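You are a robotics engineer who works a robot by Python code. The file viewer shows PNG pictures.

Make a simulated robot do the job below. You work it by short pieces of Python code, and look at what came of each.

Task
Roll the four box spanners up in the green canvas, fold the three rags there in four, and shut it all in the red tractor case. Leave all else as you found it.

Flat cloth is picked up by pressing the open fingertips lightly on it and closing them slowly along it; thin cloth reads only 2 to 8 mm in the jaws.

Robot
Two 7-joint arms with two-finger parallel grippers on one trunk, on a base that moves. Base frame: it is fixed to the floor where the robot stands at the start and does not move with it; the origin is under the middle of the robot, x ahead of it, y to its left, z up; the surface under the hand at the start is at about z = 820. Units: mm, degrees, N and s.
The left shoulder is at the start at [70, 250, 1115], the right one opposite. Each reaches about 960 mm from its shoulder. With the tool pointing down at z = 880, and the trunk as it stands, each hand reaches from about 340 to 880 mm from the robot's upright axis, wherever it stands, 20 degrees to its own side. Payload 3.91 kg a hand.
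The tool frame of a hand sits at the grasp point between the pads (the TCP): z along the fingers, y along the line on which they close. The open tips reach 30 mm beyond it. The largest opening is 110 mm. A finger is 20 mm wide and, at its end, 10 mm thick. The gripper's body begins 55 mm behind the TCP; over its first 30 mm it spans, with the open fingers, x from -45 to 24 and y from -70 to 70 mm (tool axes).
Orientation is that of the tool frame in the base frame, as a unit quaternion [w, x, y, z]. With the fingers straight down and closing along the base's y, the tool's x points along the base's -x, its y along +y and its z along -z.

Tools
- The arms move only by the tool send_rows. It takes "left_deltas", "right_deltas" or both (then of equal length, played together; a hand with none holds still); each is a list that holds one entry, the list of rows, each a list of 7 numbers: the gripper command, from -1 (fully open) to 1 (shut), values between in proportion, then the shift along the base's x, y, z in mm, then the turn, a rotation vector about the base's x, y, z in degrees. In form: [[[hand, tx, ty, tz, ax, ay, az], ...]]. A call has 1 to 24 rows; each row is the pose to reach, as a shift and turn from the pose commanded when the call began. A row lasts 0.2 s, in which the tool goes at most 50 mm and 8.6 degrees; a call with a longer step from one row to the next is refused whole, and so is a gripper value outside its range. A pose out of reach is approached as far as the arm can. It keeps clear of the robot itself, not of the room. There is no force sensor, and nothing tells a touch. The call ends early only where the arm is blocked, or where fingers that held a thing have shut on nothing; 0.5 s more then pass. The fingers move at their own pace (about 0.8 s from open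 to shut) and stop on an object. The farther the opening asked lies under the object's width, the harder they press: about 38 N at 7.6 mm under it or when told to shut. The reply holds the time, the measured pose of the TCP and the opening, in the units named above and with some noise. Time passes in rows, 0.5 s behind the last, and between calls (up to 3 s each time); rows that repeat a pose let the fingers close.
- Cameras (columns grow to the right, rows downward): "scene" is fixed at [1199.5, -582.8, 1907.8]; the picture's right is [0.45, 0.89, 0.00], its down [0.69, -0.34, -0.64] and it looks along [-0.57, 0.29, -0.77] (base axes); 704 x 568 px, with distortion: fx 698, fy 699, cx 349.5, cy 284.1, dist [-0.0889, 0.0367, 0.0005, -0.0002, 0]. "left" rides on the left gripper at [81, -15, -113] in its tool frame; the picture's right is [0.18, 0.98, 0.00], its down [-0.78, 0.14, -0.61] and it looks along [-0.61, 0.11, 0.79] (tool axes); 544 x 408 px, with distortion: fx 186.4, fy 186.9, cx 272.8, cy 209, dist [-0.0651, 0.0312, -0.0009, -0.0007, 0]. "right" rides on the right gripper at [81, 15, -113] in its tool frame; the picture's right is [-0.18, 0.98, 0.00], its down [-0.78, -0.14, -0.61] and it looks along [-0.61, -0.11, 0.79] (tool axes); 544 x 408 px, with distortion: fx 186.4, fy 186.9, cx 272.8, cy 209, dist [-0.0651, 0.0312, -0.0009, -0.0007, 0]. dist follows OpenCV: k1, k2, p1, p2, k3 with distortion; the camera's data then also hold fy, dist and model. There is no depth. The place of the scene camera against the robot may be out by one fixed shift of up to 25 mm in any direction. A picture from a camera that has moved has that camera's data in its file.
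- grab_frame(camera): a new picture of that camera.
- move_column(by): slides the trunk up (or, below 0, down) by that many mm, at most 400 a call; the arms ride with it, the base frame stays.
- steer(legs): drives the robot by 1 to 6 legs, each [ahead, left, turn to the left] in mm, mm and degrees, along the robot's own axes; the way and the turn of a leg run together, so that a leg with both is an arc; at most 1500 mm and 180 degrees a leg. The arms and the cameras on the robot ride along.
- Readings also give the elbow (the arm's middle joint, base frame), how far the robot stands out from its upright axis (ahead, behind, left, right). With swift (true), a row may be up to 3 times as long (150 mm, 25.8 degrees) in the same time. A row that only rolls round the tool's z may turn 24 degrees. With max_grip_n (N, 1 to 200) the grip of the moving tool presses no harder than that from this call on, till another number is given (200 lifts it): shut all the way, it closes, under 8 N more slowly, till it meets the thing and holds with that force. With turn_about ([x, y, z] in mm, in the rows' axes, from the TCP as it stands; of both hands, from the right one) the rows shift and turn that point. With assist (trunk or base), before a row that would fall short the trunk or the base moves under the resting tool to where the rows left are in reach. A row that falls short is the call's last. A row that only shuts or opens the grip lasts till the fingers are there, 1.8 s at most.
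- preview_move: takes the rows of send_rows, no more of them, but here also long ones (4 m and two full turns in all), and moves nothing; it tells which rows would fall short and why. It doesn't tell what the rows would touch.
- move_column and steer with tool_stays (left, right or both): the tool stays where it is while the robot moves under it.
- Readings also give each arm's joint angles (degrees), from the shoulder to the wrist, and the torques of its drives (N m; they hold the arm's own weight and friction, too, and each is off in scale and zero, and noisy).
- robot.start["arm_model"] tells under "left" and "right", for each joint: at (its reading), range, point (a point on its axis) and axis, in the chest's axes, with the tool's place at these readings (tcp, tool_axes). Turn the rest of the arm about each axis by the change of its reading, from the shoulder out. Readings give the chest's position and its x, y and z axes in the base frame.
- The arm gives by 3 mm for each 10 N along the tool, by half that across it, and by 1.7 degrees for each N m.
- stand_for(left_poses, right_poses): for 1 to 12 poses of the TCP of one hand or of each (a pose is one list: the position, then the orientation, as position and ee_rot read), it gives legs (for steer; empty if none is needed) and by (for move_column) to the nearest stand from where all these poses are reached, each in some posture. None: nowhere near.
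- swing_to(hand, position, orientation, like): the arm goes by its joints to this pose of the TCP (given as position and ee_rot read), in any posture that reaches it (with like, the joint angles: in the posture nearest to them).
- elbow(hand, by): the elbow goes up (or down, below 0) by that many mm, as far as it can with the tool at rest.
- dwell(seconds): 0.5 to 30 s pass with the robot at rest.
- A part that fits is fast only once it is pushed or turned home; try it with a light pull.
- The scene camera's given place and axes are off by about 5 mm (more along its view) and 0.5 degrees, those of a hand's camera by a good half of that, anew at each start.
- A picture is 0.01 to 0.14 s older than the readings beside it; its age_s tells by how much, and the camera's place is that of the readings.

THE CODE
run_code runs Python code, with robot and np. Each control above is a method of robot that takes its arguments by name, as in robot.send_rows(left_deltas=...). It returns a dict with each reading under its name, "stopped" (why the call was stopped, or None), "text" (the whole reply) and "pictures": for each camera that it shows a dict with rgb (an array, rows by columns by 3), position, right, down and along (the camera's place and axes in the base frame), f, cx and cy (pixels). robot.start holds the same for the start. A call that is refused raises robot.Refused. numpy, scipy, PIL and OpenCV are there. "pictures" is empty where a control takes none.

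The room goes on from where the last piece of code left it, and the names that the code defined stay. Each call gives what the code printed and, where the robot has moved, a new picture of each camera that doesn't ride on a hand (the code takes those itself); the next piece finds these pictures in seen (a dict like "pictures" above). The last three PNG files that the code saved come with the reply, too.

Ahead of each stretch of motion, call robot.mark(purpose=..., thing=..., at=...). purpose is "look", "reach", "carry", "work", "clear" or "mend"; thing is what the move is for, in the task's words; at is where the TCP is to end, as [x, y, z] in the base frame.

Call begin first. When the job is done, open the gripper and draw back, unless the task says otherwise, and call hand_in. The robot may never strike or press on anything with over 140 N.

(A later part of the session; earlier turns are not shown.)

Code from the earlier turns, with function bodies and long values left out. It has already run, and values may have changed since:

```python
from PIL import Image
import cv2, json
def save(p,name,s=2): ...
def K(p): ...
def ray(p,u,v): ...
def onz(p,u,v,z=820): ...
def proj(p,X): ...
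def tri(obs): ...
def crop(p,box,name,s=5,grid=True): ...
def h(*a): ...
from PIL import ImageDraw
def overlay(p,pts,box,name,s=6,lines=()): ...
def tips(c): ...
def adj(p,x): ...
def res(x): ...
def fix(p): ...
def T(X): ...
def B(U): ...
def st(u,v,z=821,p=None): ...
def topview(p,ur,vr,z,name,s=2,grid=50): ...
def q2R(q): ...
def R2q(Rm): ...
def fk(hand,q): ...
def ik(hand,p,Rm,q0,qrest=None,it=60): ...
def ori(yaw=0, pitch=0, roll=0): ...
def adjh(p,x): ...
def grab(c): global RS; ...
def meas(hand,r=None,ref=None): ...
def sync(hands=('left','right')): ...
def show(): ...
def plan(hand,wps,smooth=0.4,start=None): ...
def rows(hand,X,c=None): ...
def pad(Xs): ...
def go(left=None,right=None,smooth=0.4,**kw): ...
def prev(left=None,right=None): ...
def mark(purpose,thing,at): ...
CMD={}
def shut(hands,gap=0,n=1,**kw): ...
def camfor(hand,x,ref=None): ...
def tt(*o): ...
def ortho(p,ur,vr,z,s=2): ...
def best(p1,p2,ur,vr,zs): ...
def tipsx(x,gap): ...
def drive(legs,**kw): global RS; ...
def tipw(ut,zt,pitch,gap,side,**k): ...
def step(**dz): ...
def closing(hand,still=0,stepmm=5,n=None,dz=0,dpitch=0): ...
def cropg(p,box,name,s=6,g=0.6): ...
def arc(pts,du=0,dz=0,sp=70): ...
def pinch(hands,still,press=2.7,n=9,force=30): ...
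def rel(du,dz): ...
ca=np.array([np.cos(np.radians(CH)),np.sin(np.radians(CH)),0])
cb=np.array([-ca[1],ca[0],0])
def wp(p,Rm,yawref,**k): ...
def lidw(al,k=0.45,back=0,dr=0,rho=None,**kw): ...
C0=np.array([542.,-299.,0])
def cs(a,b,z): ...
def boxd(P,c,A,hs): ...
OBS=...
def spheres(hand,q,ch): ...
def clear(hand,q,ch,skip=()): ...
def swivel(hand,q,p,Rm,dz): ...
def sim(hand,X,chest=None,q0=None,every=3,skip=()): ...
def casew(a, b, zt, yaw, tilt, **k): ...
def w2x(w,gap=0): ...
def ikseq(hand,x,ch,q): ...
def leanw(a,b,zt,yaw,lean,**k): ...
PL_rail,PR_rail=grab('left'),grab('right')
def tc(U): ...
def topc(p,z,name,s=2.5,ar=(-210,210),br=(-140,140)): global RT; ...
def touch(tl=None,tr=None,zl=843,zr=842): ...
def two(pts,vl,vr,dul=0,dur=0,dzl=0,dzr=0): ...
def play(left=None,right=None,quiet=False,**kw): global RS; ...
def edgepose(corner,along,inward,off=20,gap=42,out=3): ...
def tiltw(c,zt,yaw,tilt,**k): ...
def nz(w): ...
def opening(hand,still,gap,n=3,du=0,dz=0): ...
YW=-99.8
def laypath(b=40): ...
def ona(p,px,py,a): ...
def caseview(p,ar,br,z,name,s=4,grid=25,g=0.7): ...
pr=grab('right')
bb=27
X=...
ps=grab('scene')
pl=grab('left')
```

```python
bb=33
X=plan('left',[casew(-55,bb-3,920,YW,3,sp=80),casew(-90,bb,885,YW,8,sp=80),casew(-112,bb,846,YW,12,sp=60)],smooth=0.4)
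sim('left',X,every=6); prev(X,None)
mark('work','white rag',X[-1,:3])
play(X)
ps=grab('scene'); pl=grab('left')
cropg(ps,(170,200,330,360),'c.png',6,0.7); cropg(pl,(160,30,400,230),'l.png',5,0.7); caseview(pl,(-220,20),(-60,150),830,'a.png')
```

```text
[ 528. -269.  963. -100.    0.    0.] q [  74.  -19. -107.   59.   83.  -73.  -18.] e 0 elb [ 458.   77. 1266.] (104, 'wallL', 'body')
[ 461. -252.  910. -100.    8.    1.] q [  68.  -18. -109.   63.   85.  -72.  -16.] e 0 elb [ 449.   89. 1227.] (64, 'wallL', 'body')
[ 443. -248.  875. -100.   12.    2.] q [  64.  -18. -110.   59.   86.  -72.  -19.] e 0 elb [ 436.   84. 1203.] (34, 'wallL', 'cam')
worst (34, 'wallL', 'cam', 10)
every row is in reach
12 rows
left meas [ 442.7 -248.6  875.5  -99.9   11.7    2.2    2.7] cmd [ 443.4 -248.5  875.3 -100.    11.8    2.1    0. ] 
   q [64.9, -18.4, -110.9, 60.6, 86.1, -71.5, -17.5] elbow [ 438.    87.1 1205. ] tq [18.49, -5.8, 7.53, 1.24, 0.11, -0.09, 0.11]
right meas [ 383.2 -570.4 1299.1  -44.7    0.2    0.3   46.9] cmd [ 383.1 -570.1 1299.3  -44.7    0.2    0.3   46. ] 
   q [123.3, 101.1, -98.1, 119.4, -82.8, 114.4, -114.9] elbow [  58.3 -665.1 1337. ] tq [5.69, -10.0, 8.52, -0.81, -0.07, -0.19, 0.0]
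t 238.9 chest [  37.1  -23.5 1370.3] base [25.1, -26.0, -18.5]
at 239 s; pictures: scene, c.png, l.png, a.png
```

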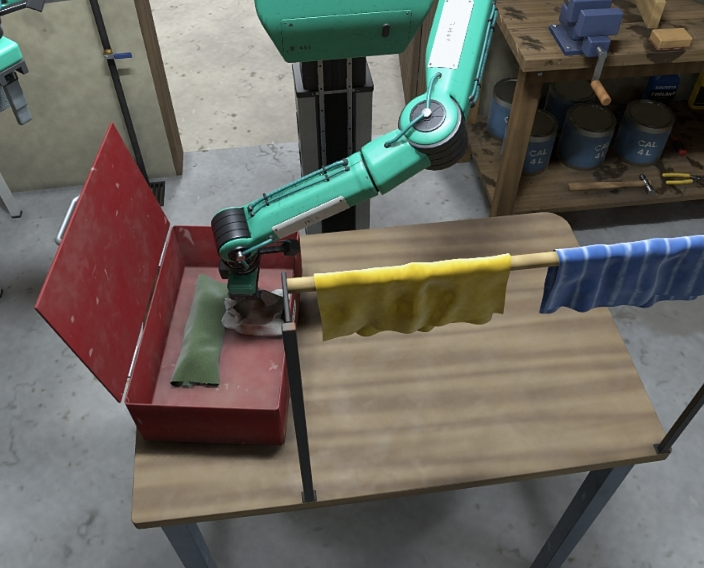

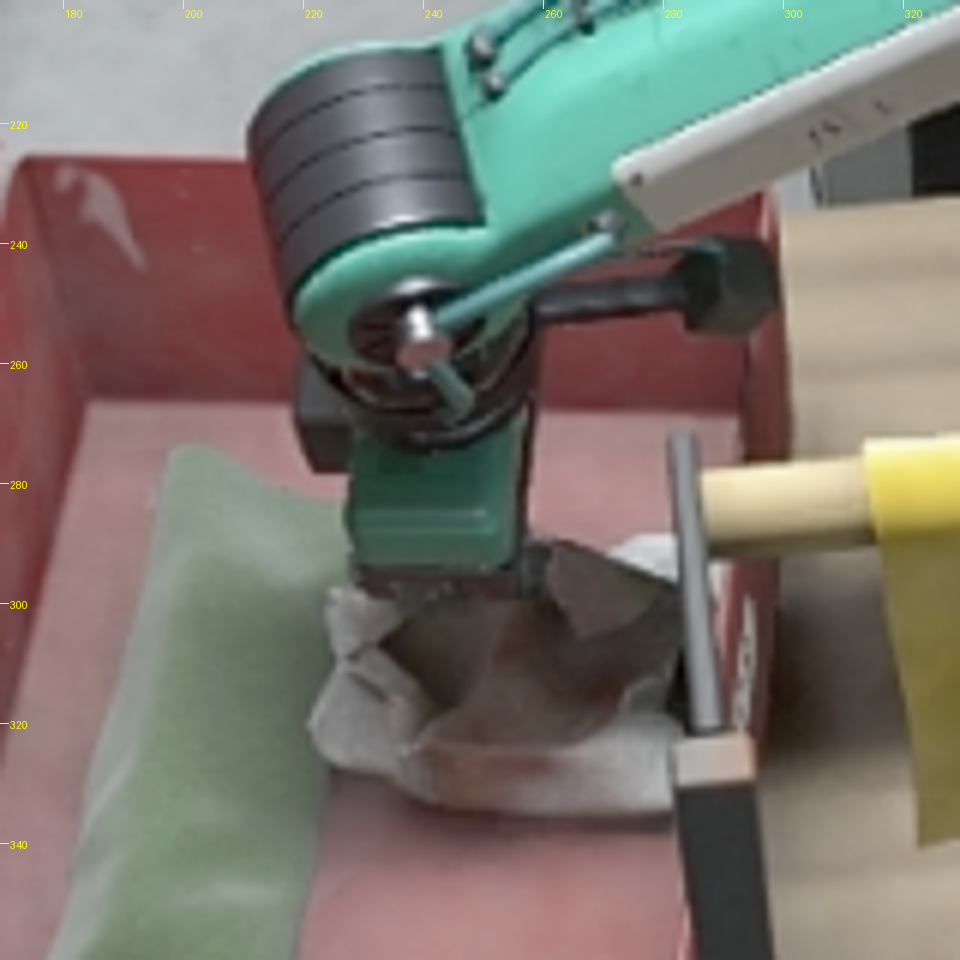

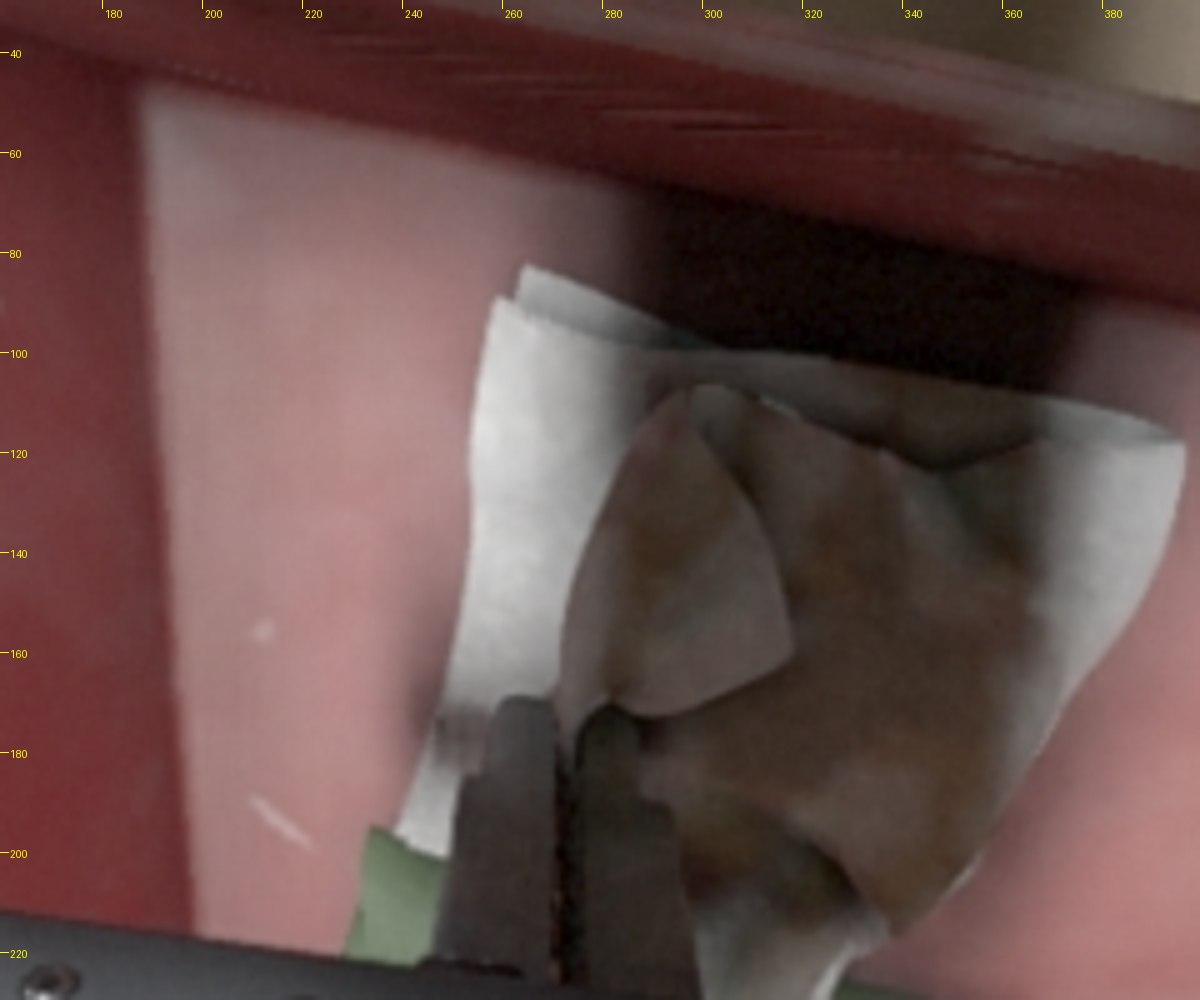

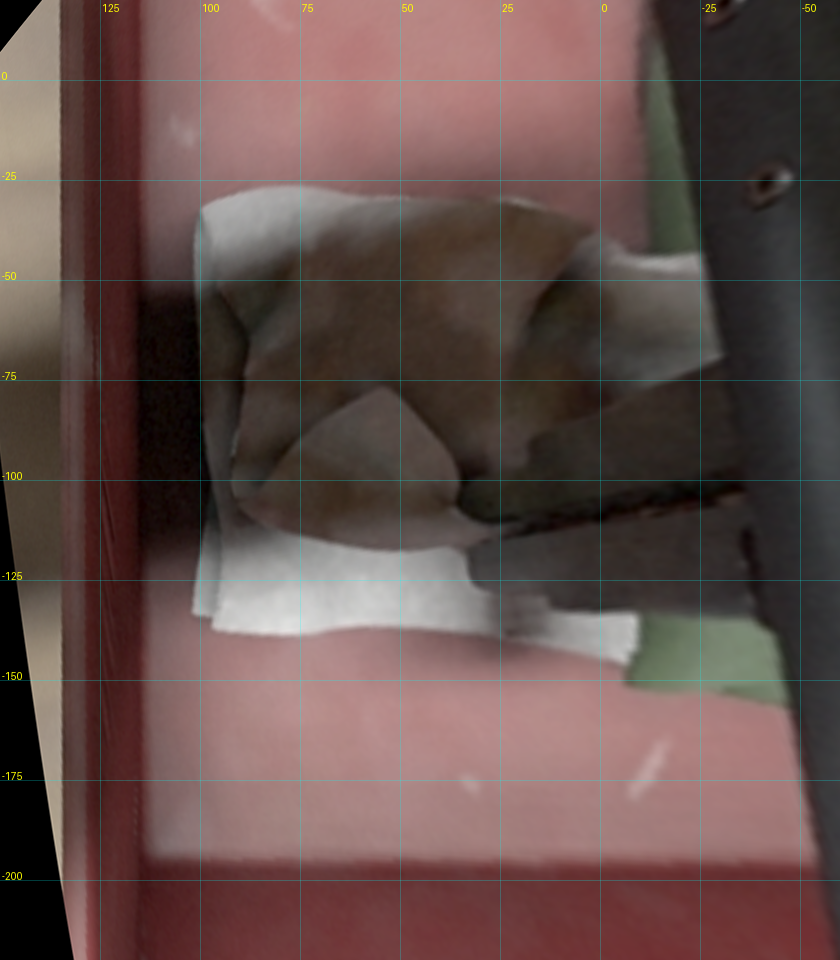

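```python
mark('clear','white rag',cs(-130,33,905))
X1=opening('left',1,40,n=4,dz=3)
print(X1.round(1), ori(*CMD['left'][3:6])[:,1])
play(X1)
pl=grab('left'); ps=grab('scene')
cropg(ps,(170,200,330,360),'c.png',6,0.7); cropg(pl,(160,30,400,230),'l.png',5,0.6); caseview(pl,(-220,20),(-60,150),830,'a.png',g=0.55)
```

```text
[[ 438.9 -247.7  877.1 -100.    11.8    2.1   12. ]
 [ 434.4 -246.9  878.8 -100.    11.8    2.1   21.3]
 [ 429.9 -246.2  880.5 -100.    11.8    2.1   30.7]
 [ 425.4 -245.4  882.2 -100.    11.8    2.1   40. ]] [ 1.  -0.2 -0.2]
4 rows
left meas [ 425.7 -245.2  882.2 -100.    11.9    2.    39.8] cmd [ 425.4 -245.4  882.2 -100.    11.8    2.1   40. ] 
   q [65.3, -17.2, -110.8, 65.3, 85.3, -71.5, -14.1] elbow [ 441.8   94.8 1207.1] tq [18.13, -5.36, 8.53, 0.67, 0.34, -0.24, 0.1]
right meas [ 383.2 -570.3 1299.2  -44.7    0.1    0.4   46.9] cmd [ 383.1 -570.1 1299.3  -44.7    0.2    0.3   46. ] 
   q [123.3, 101.1, -98.1, 119.4, -82.8, 114.3, -114.9] elbow [  58.3 -665.1 1337. ] tq [5.66, -9.8, 8.63, -0.84, -0.08, -0.17, 0.03]
t 240.4 chest [  37.   -23.4 1370.3] base [25.1, -26.0, -18.5]
at 240 s; pictures: scene, c.png, l.png, a.png
```

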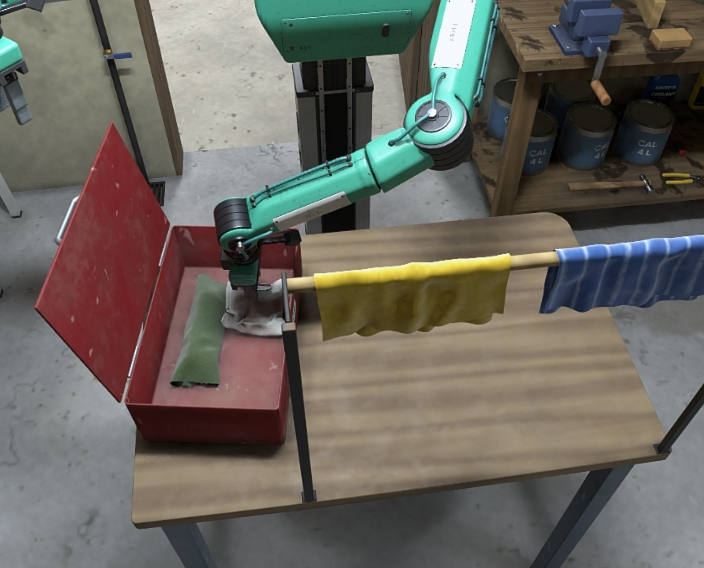

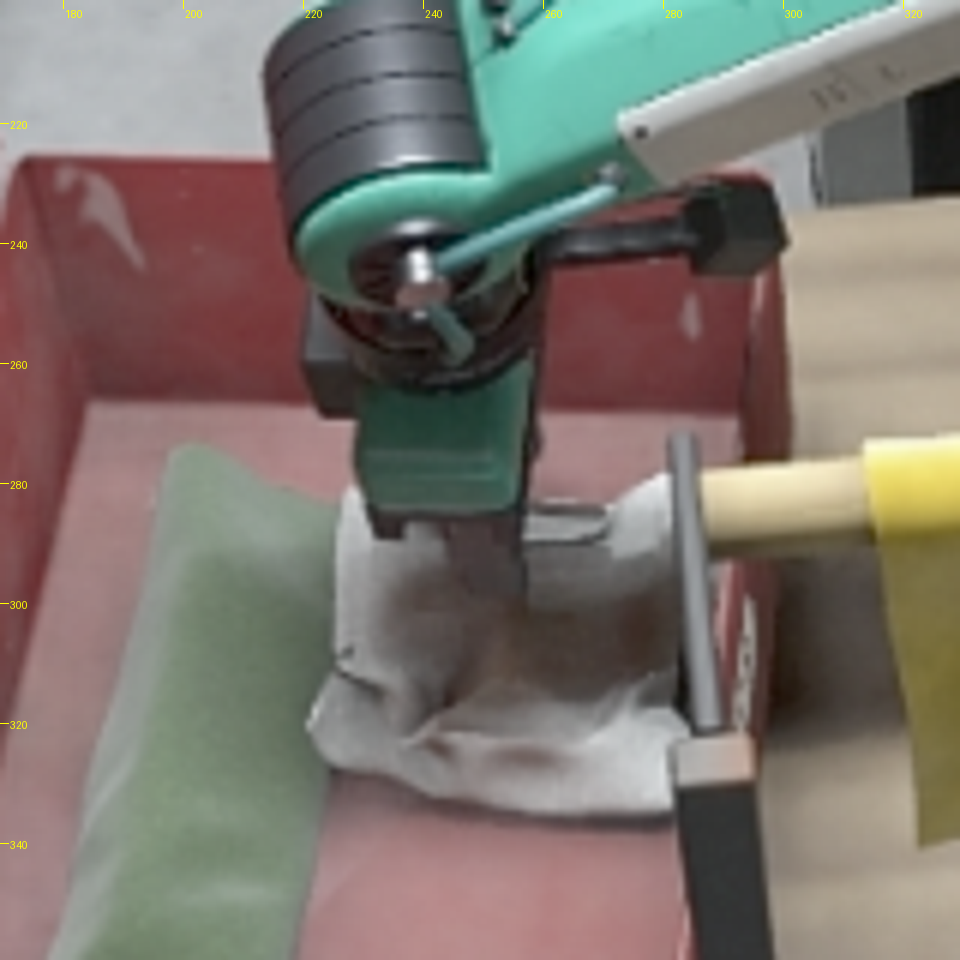

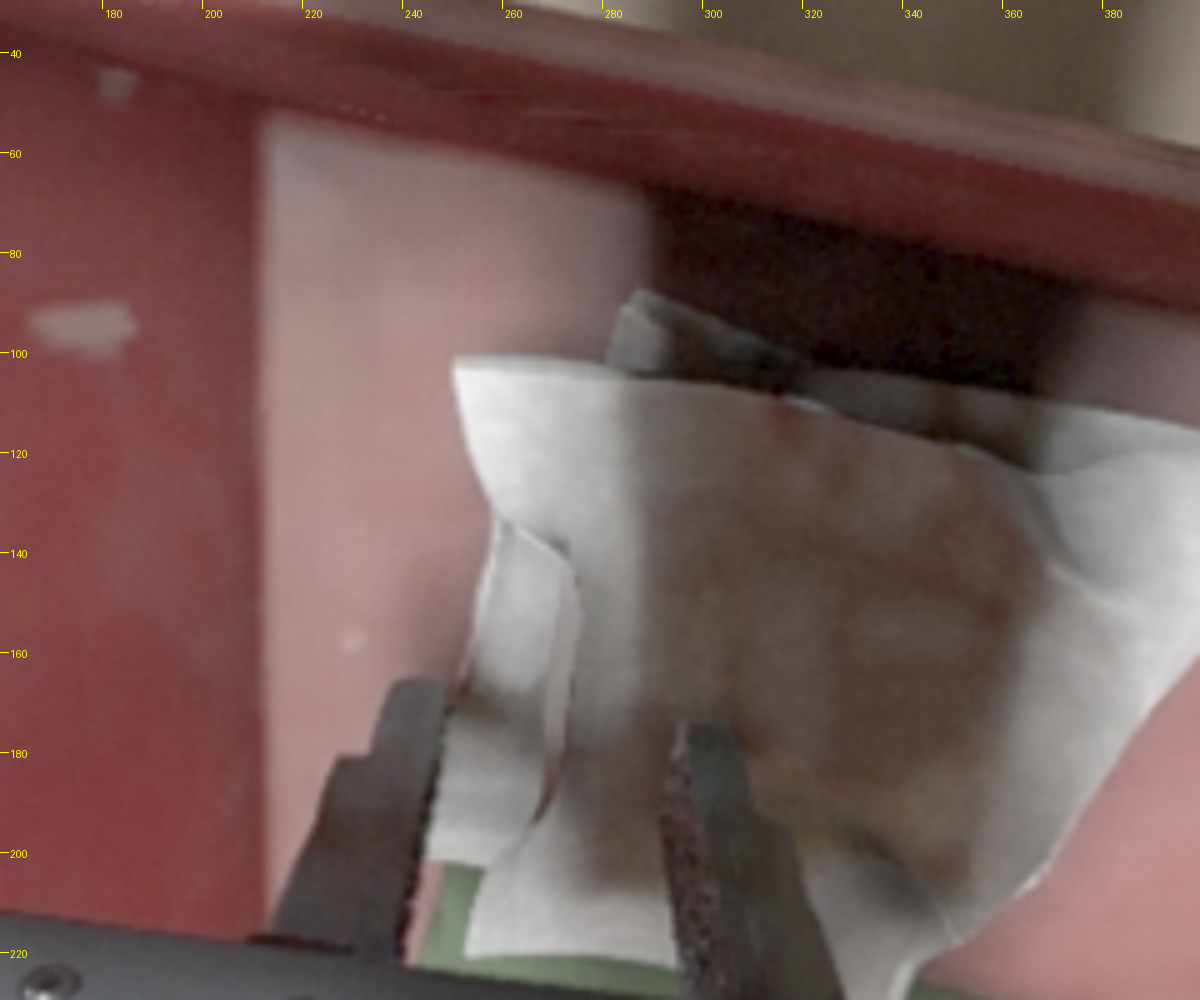

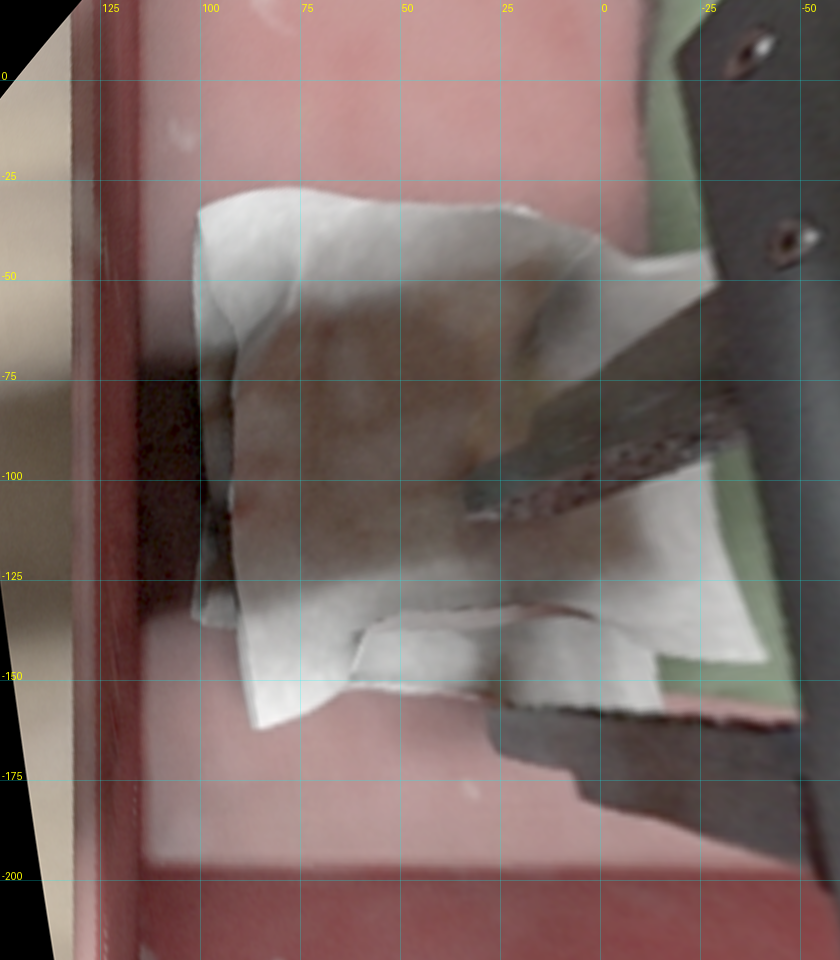

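```python
mark('clear','white rag',cs(-95,45,1020))
X=plan('left',[casew(-128,33,890,YW,8,sp=110),casew(-95,45,990,YW,0,sp=160)],smooth=0.3)
play(X)
pl=grab('left'); ps=grab('scene')
cropg(ps,(170,230,330,360),'c.png',6,0.7); cropg(pl,(190,70,360,220),'l.png',6,0.7); caseview(pl,(-220,20),(-60,150),830,'a.png',g=0.7)
```

```text
7 rows
left meas [ 455.5 -238.3 1020.7  -99.8    0.3   -0.    39.8] cmd [ 456.  -238.5 1020.   -99.8    0.     0.    40. ] 
   q [81.5, -13.1, -105.6, 83.0, 83.3, -75.4, -1.8] elbow [ 483.2  122.5 1307. ] tq [18.96, -0.82, 9.92, -0.6, 0.13, -0.18, 0.06]
right meas [ 383.2 -570.4 1299.1  -44.7    0.1    0.4   46.9] cmd [ 383.1 -570.1 1299.3  -44.7    0.2    0.3   46. ] 
   q [123.3, 101.0, -98.0, 119.3, -82.7, 114.5, -114.9] elbow [  58.6 -666.2 1336. ] tq [5.37, -10.22, 8.55, -0.96, -0.09, -0.19, 0.02]
t 242.1 chest [  37.   -23.1 1369.2] base [25.1, -26.0, -18.5]
at 242 s; pictures: scene, c.png, l.png, a.png
```

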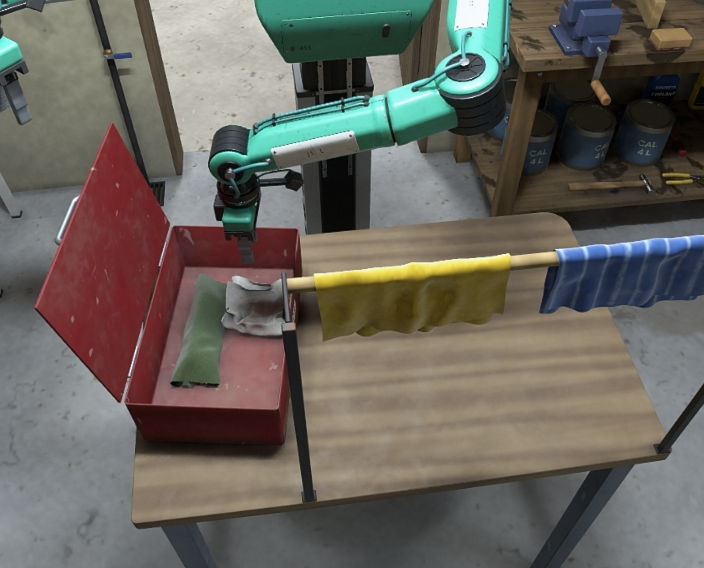

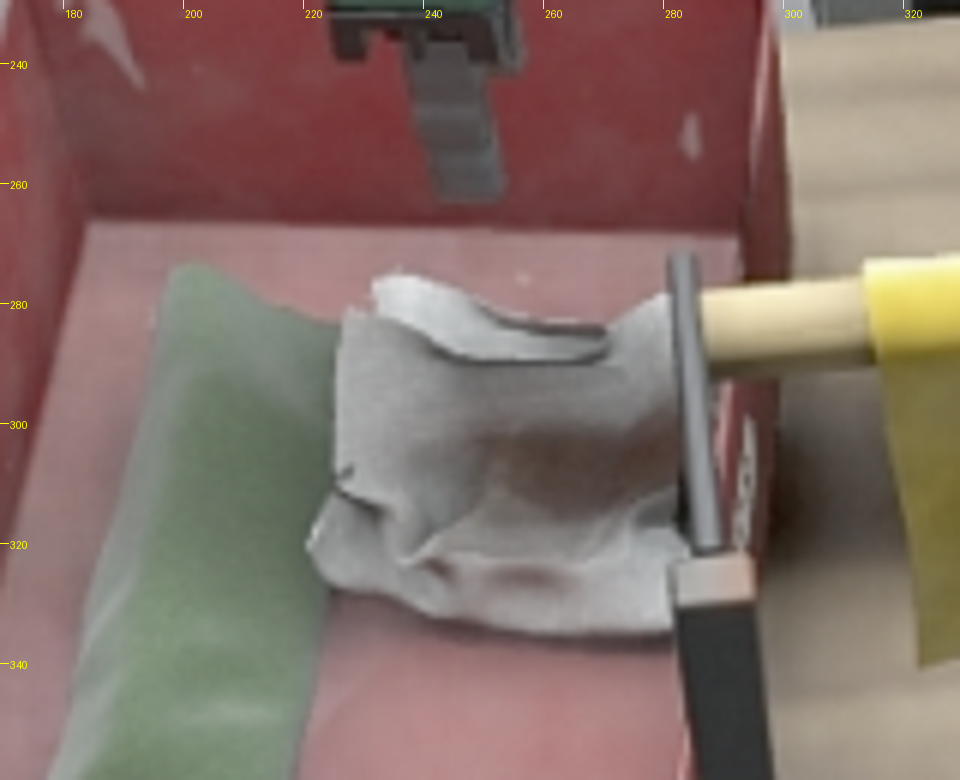

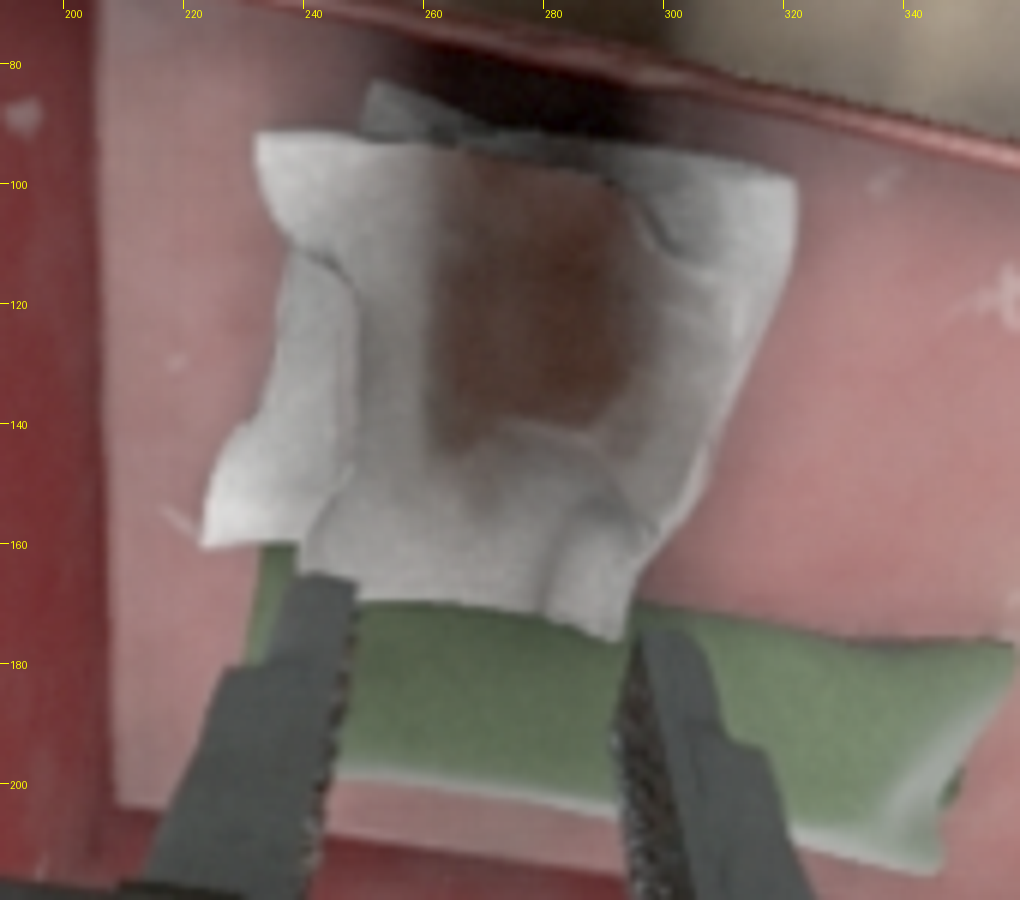

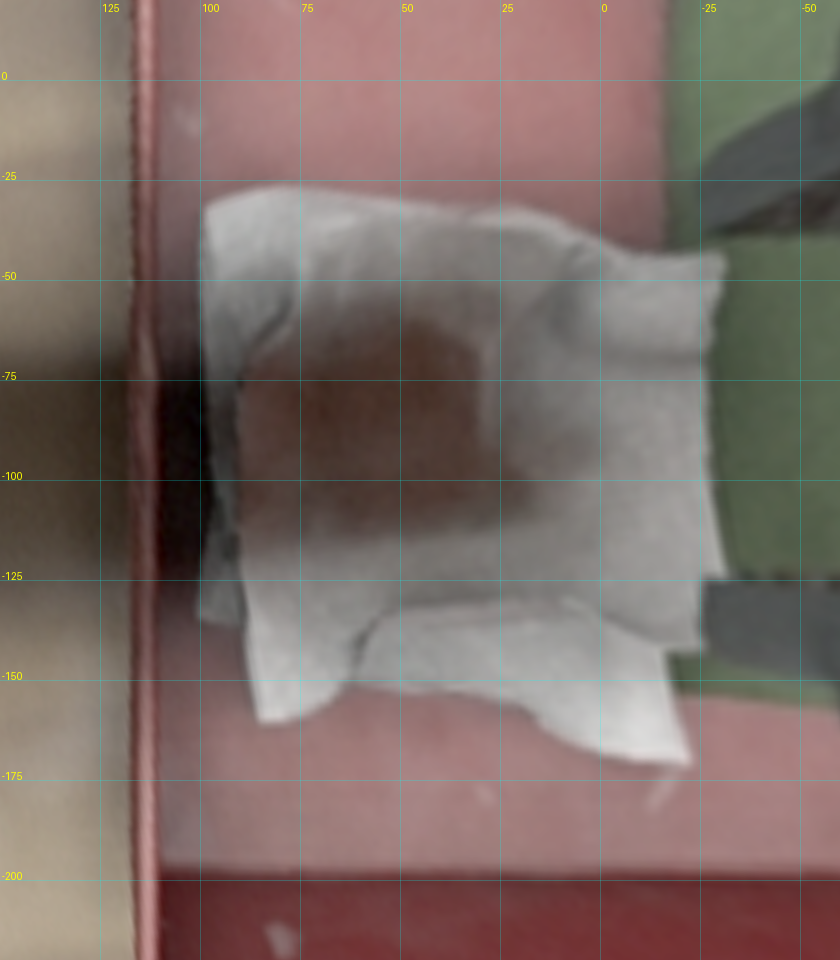

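```python
for k,v in OBS.items(): print(k,np.round(v[0]),np.round(v[2]))
for hd in ('left','right'): print(hd,[j['range'] for j in robot.start['arm_model'][hd]['joints']] if 'joints' in robot.start['arm_model'][hd] else robot.start['arm_model'][hd])
for a_,b_ in [((221,320),(292,176)),((232,277),(223,160)),((281,279),(232,92))]:
    X,e=tt((ps,*a_),(pl,*b_)); print(tc(X).round(),e)
cropg(ps,(300,230,540,360),'c.png',5,0.9); save(PL_rail,'l.png'); save(PR_rail,'r.png')
```

```text
lid [ 515. -453. 1060.] [198. 125.   4.]
wallL [ 563. -180.  878.] [196.   2.  62.]
wallR [ 521. -418.  878.] [196.   2.  62.]
wallF [ 733. -332.  878.] [  2. 122.  62.]
wallN [ 351. -266.  878.] [  2. 122.  62.]
rod [ 786.  122. 1268.] [  9. 308.   9.]
yellow [ 786.  -20. 1200.] [ 24. 128.  72.]
blue [ 786.  285. 1200.] [ 24. 128.  72.]
postR [ 853. -180. 1050.] [ 10.  10. 232.]
postL [ 853.  423. 1050.] [ 10.  10. 232.]
brR [ 815. -180. 1268.] [45.  5. 14.]
brL [ 815.  423. 1268.] [45.  5. 14.]
left {'at': [103.95, 24.43, -89.74, 82.15, 102.1, -97.45, 58.7], 'range': [[-66.0, 170.0], [-23.0, 147.0], [-147.0, 147.0], [2.0, 144.0], [-164.0, 164.0], [-115.0, 115.0], [-172.0, 172.0]], 'point': [[65.8, 175.6, 0.4], [65.8, 251.2, 0.3], [171.7, 300.9, 27.0], [426.9, 398.5, 91.4], [504.5, 309.1, 111.6], [634.5, 96.5, 145.8], [634.6, 96.1, 90.8]], 'axis': [[0.0, -1.0, 0.0011], [-0.2447, 0.001, 0.9696], [-0.8828, -0.4139, -0.2223], [0.2465, -0.0051, -0.9691], [-0.5167, 0.8453, -0.1359], [-0.8534, -0.5213, 0.0019], [-0.0017, 0.0064, 1.0]], 'slides': [False, False, False, False, False, False, False], 'tcp': [634.8, 95.2, -44.2], 'tool_axes': [[-1.0, -0.0021, -0.0017], [-0.0021, 1.0, -0.0064], [0.0017, -0.0064, -1.0]]}
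right {'at': [125.83, 70.26, -107.75, 119.52, -71.47, 98.08, -131.19], 'range': [[-66.0, 170.0], [-23.0, 147.0], [-147.0, 147.0], [2.0, 144.0], [-164.0, 164.0], [-115.0, 115.0], [-172.0, 172.0]], 'point': [[65.8, -173.2, 0.8], [65.8, -248.8, 0.8], [98.6, -361.7, 24.8], [193.1, -618.8, 86.4], [284.0, -543.9, 109.8], [448.1, -356.8, 146.5], [448.2, -356.4, 91.5]], 'axis': [[0.0, -1.0, 0.0011], [0.5884, -0.0009, -0.8086], [0.2731, -0.941, 0.1997], [-0.3284, 0.104, 0.9388], [0.6522, 0.7439, 0.1457], [-0.7521, 0.659, 0.0024], [0.0017, 0.0055, -1.0]], 'slides': [False, False, False, False, False, False, False], 'tcp': [448.4, -355.7, -43.5], 'tool_axes': [[-1.0, 0.0005, -0.0017], [0.0005, 1.0, 0.0055], [0.0017, 0.0055, -1.0]]}
[-47. -21. 841.] [3.1, 3.1]
[-171.  -21.  822.] [3.9, 3.9]
[-161.   84.  828.] [0.7, 0.7]
at 242 s; pictures: c.png, l.png, r.png
```

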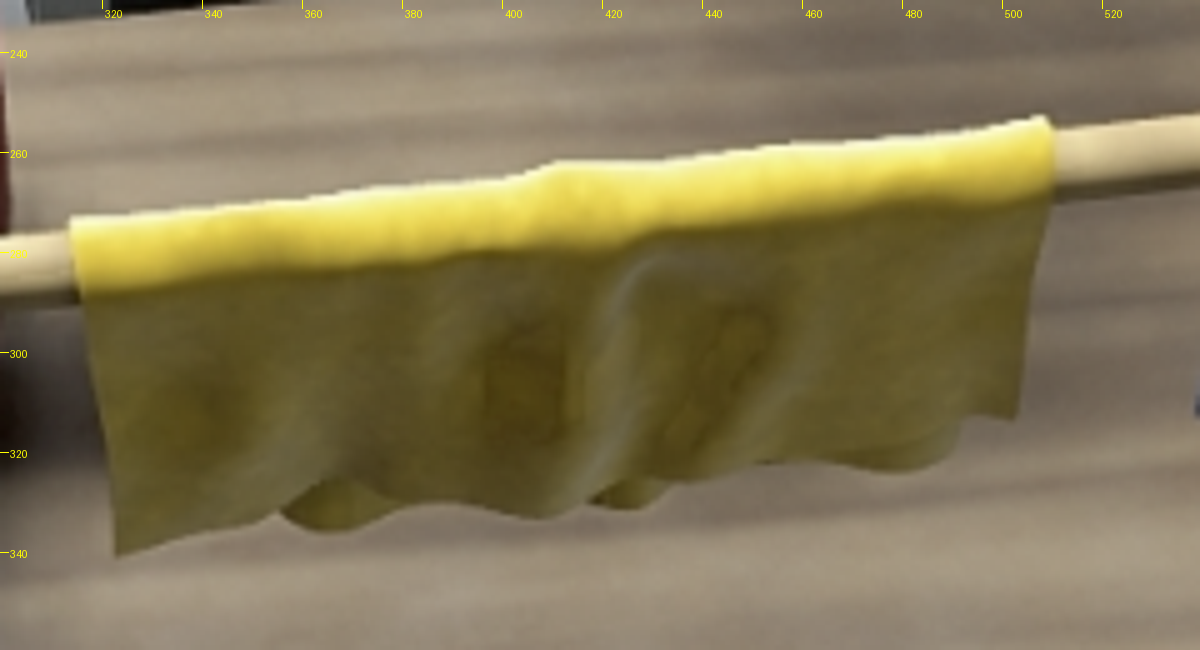

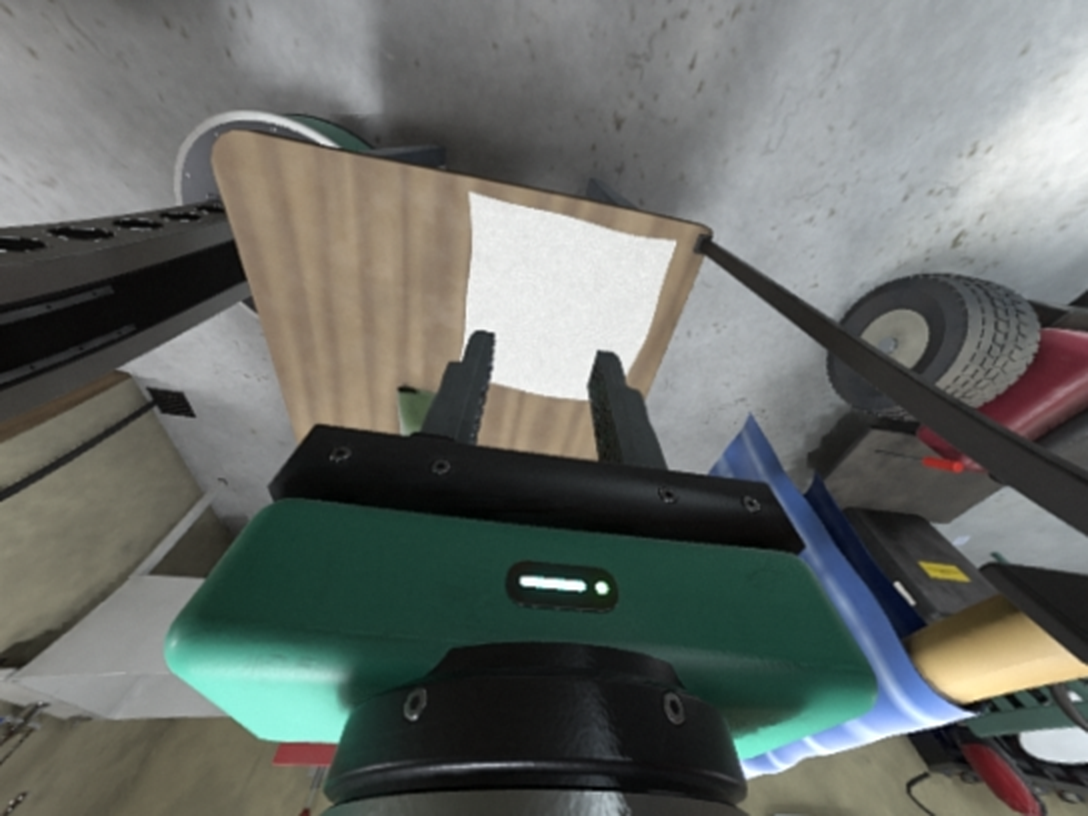

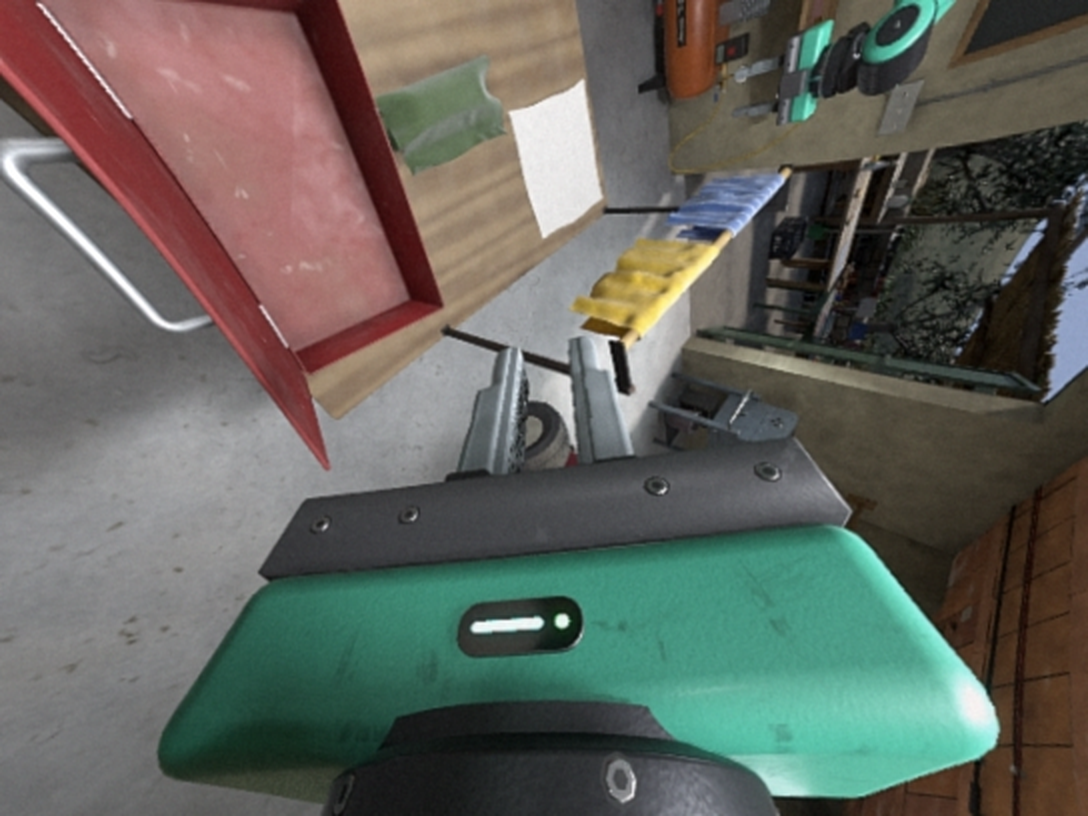

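```python
def onu(p,px,py,u):
    o,d=ray(p,px,py); o=T(o); d=T(d); return o+d*(u-o[0])/d[0]
def onv(p,px,py,v):
    o,d=ray(p,px,py); o=T(o); d=T(d); return o+d*(v-o[1])/d[1]
cropg(PR_rail,(270,75,400,185),'r.png',8,0.8)
print('far right corner',tt((ps,322.5,340.5),(PR_rail,*h(582,326))))
print('rod right end of rag',tt((ps,314.5,280),(PR_rail,*h(634,336))))
print('rod left end of rag',tt((ps,510,260),(PR_rail,*h(724,238))))
print('near right corner',onv(PR_rail,*h(572,306),-143))
for q in [(322.5,340.5),(503,313),(410,333),(365,336),(425,331),(480,323)]: print(q,onu(ps,*q,800).round(),onu(ps,*q,772).round())
print('blue near-left',onv(PL_rail,*h(750,415),410),'far-left',onv(PL_rail,*h(817,474),410))
cropg(ps,(520,210,704,340),'c.png',6,0.8)
pl=grab('left'); save(pl,'l.png')
```

```text
far right corner (array([ 805.8, -140.2, 1176.5]), [1.2, 1.2])
rod right end of rag (array([ 794. , -147.4, 1277.1]), [1.9, 1.9])
rod left end of rag (array([ 785.2,   94.1, 1282.8]), [11.2, 11.2])
near right corner [ 768.7 -143.  1171.7]
(322.5, 340.5) [ 800. -141. 1167.] [ 772. -139. 1128.]
(503, 313) [ 800.   93. 1183.] [ 772.  108. 1144.]
(410, 333) [ 800.  -27. 1162.] [ 772.  -19. 1122.]
(365, 336) [ 800.  -86. 1167.] [ 772.  -81. 1127.]
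(425, 331) [ 800.   -8. 1163.] [ 772.    1. 1123.]
(480, 323) [ 800.   65. 1167.] [ 772.   78. 1127.]
blue near-left [ 757.8  410.  1174. ] far-left [ 771.6  410.  1211.4]
at 242 s; pictures: r.png, c.png, l.png
```

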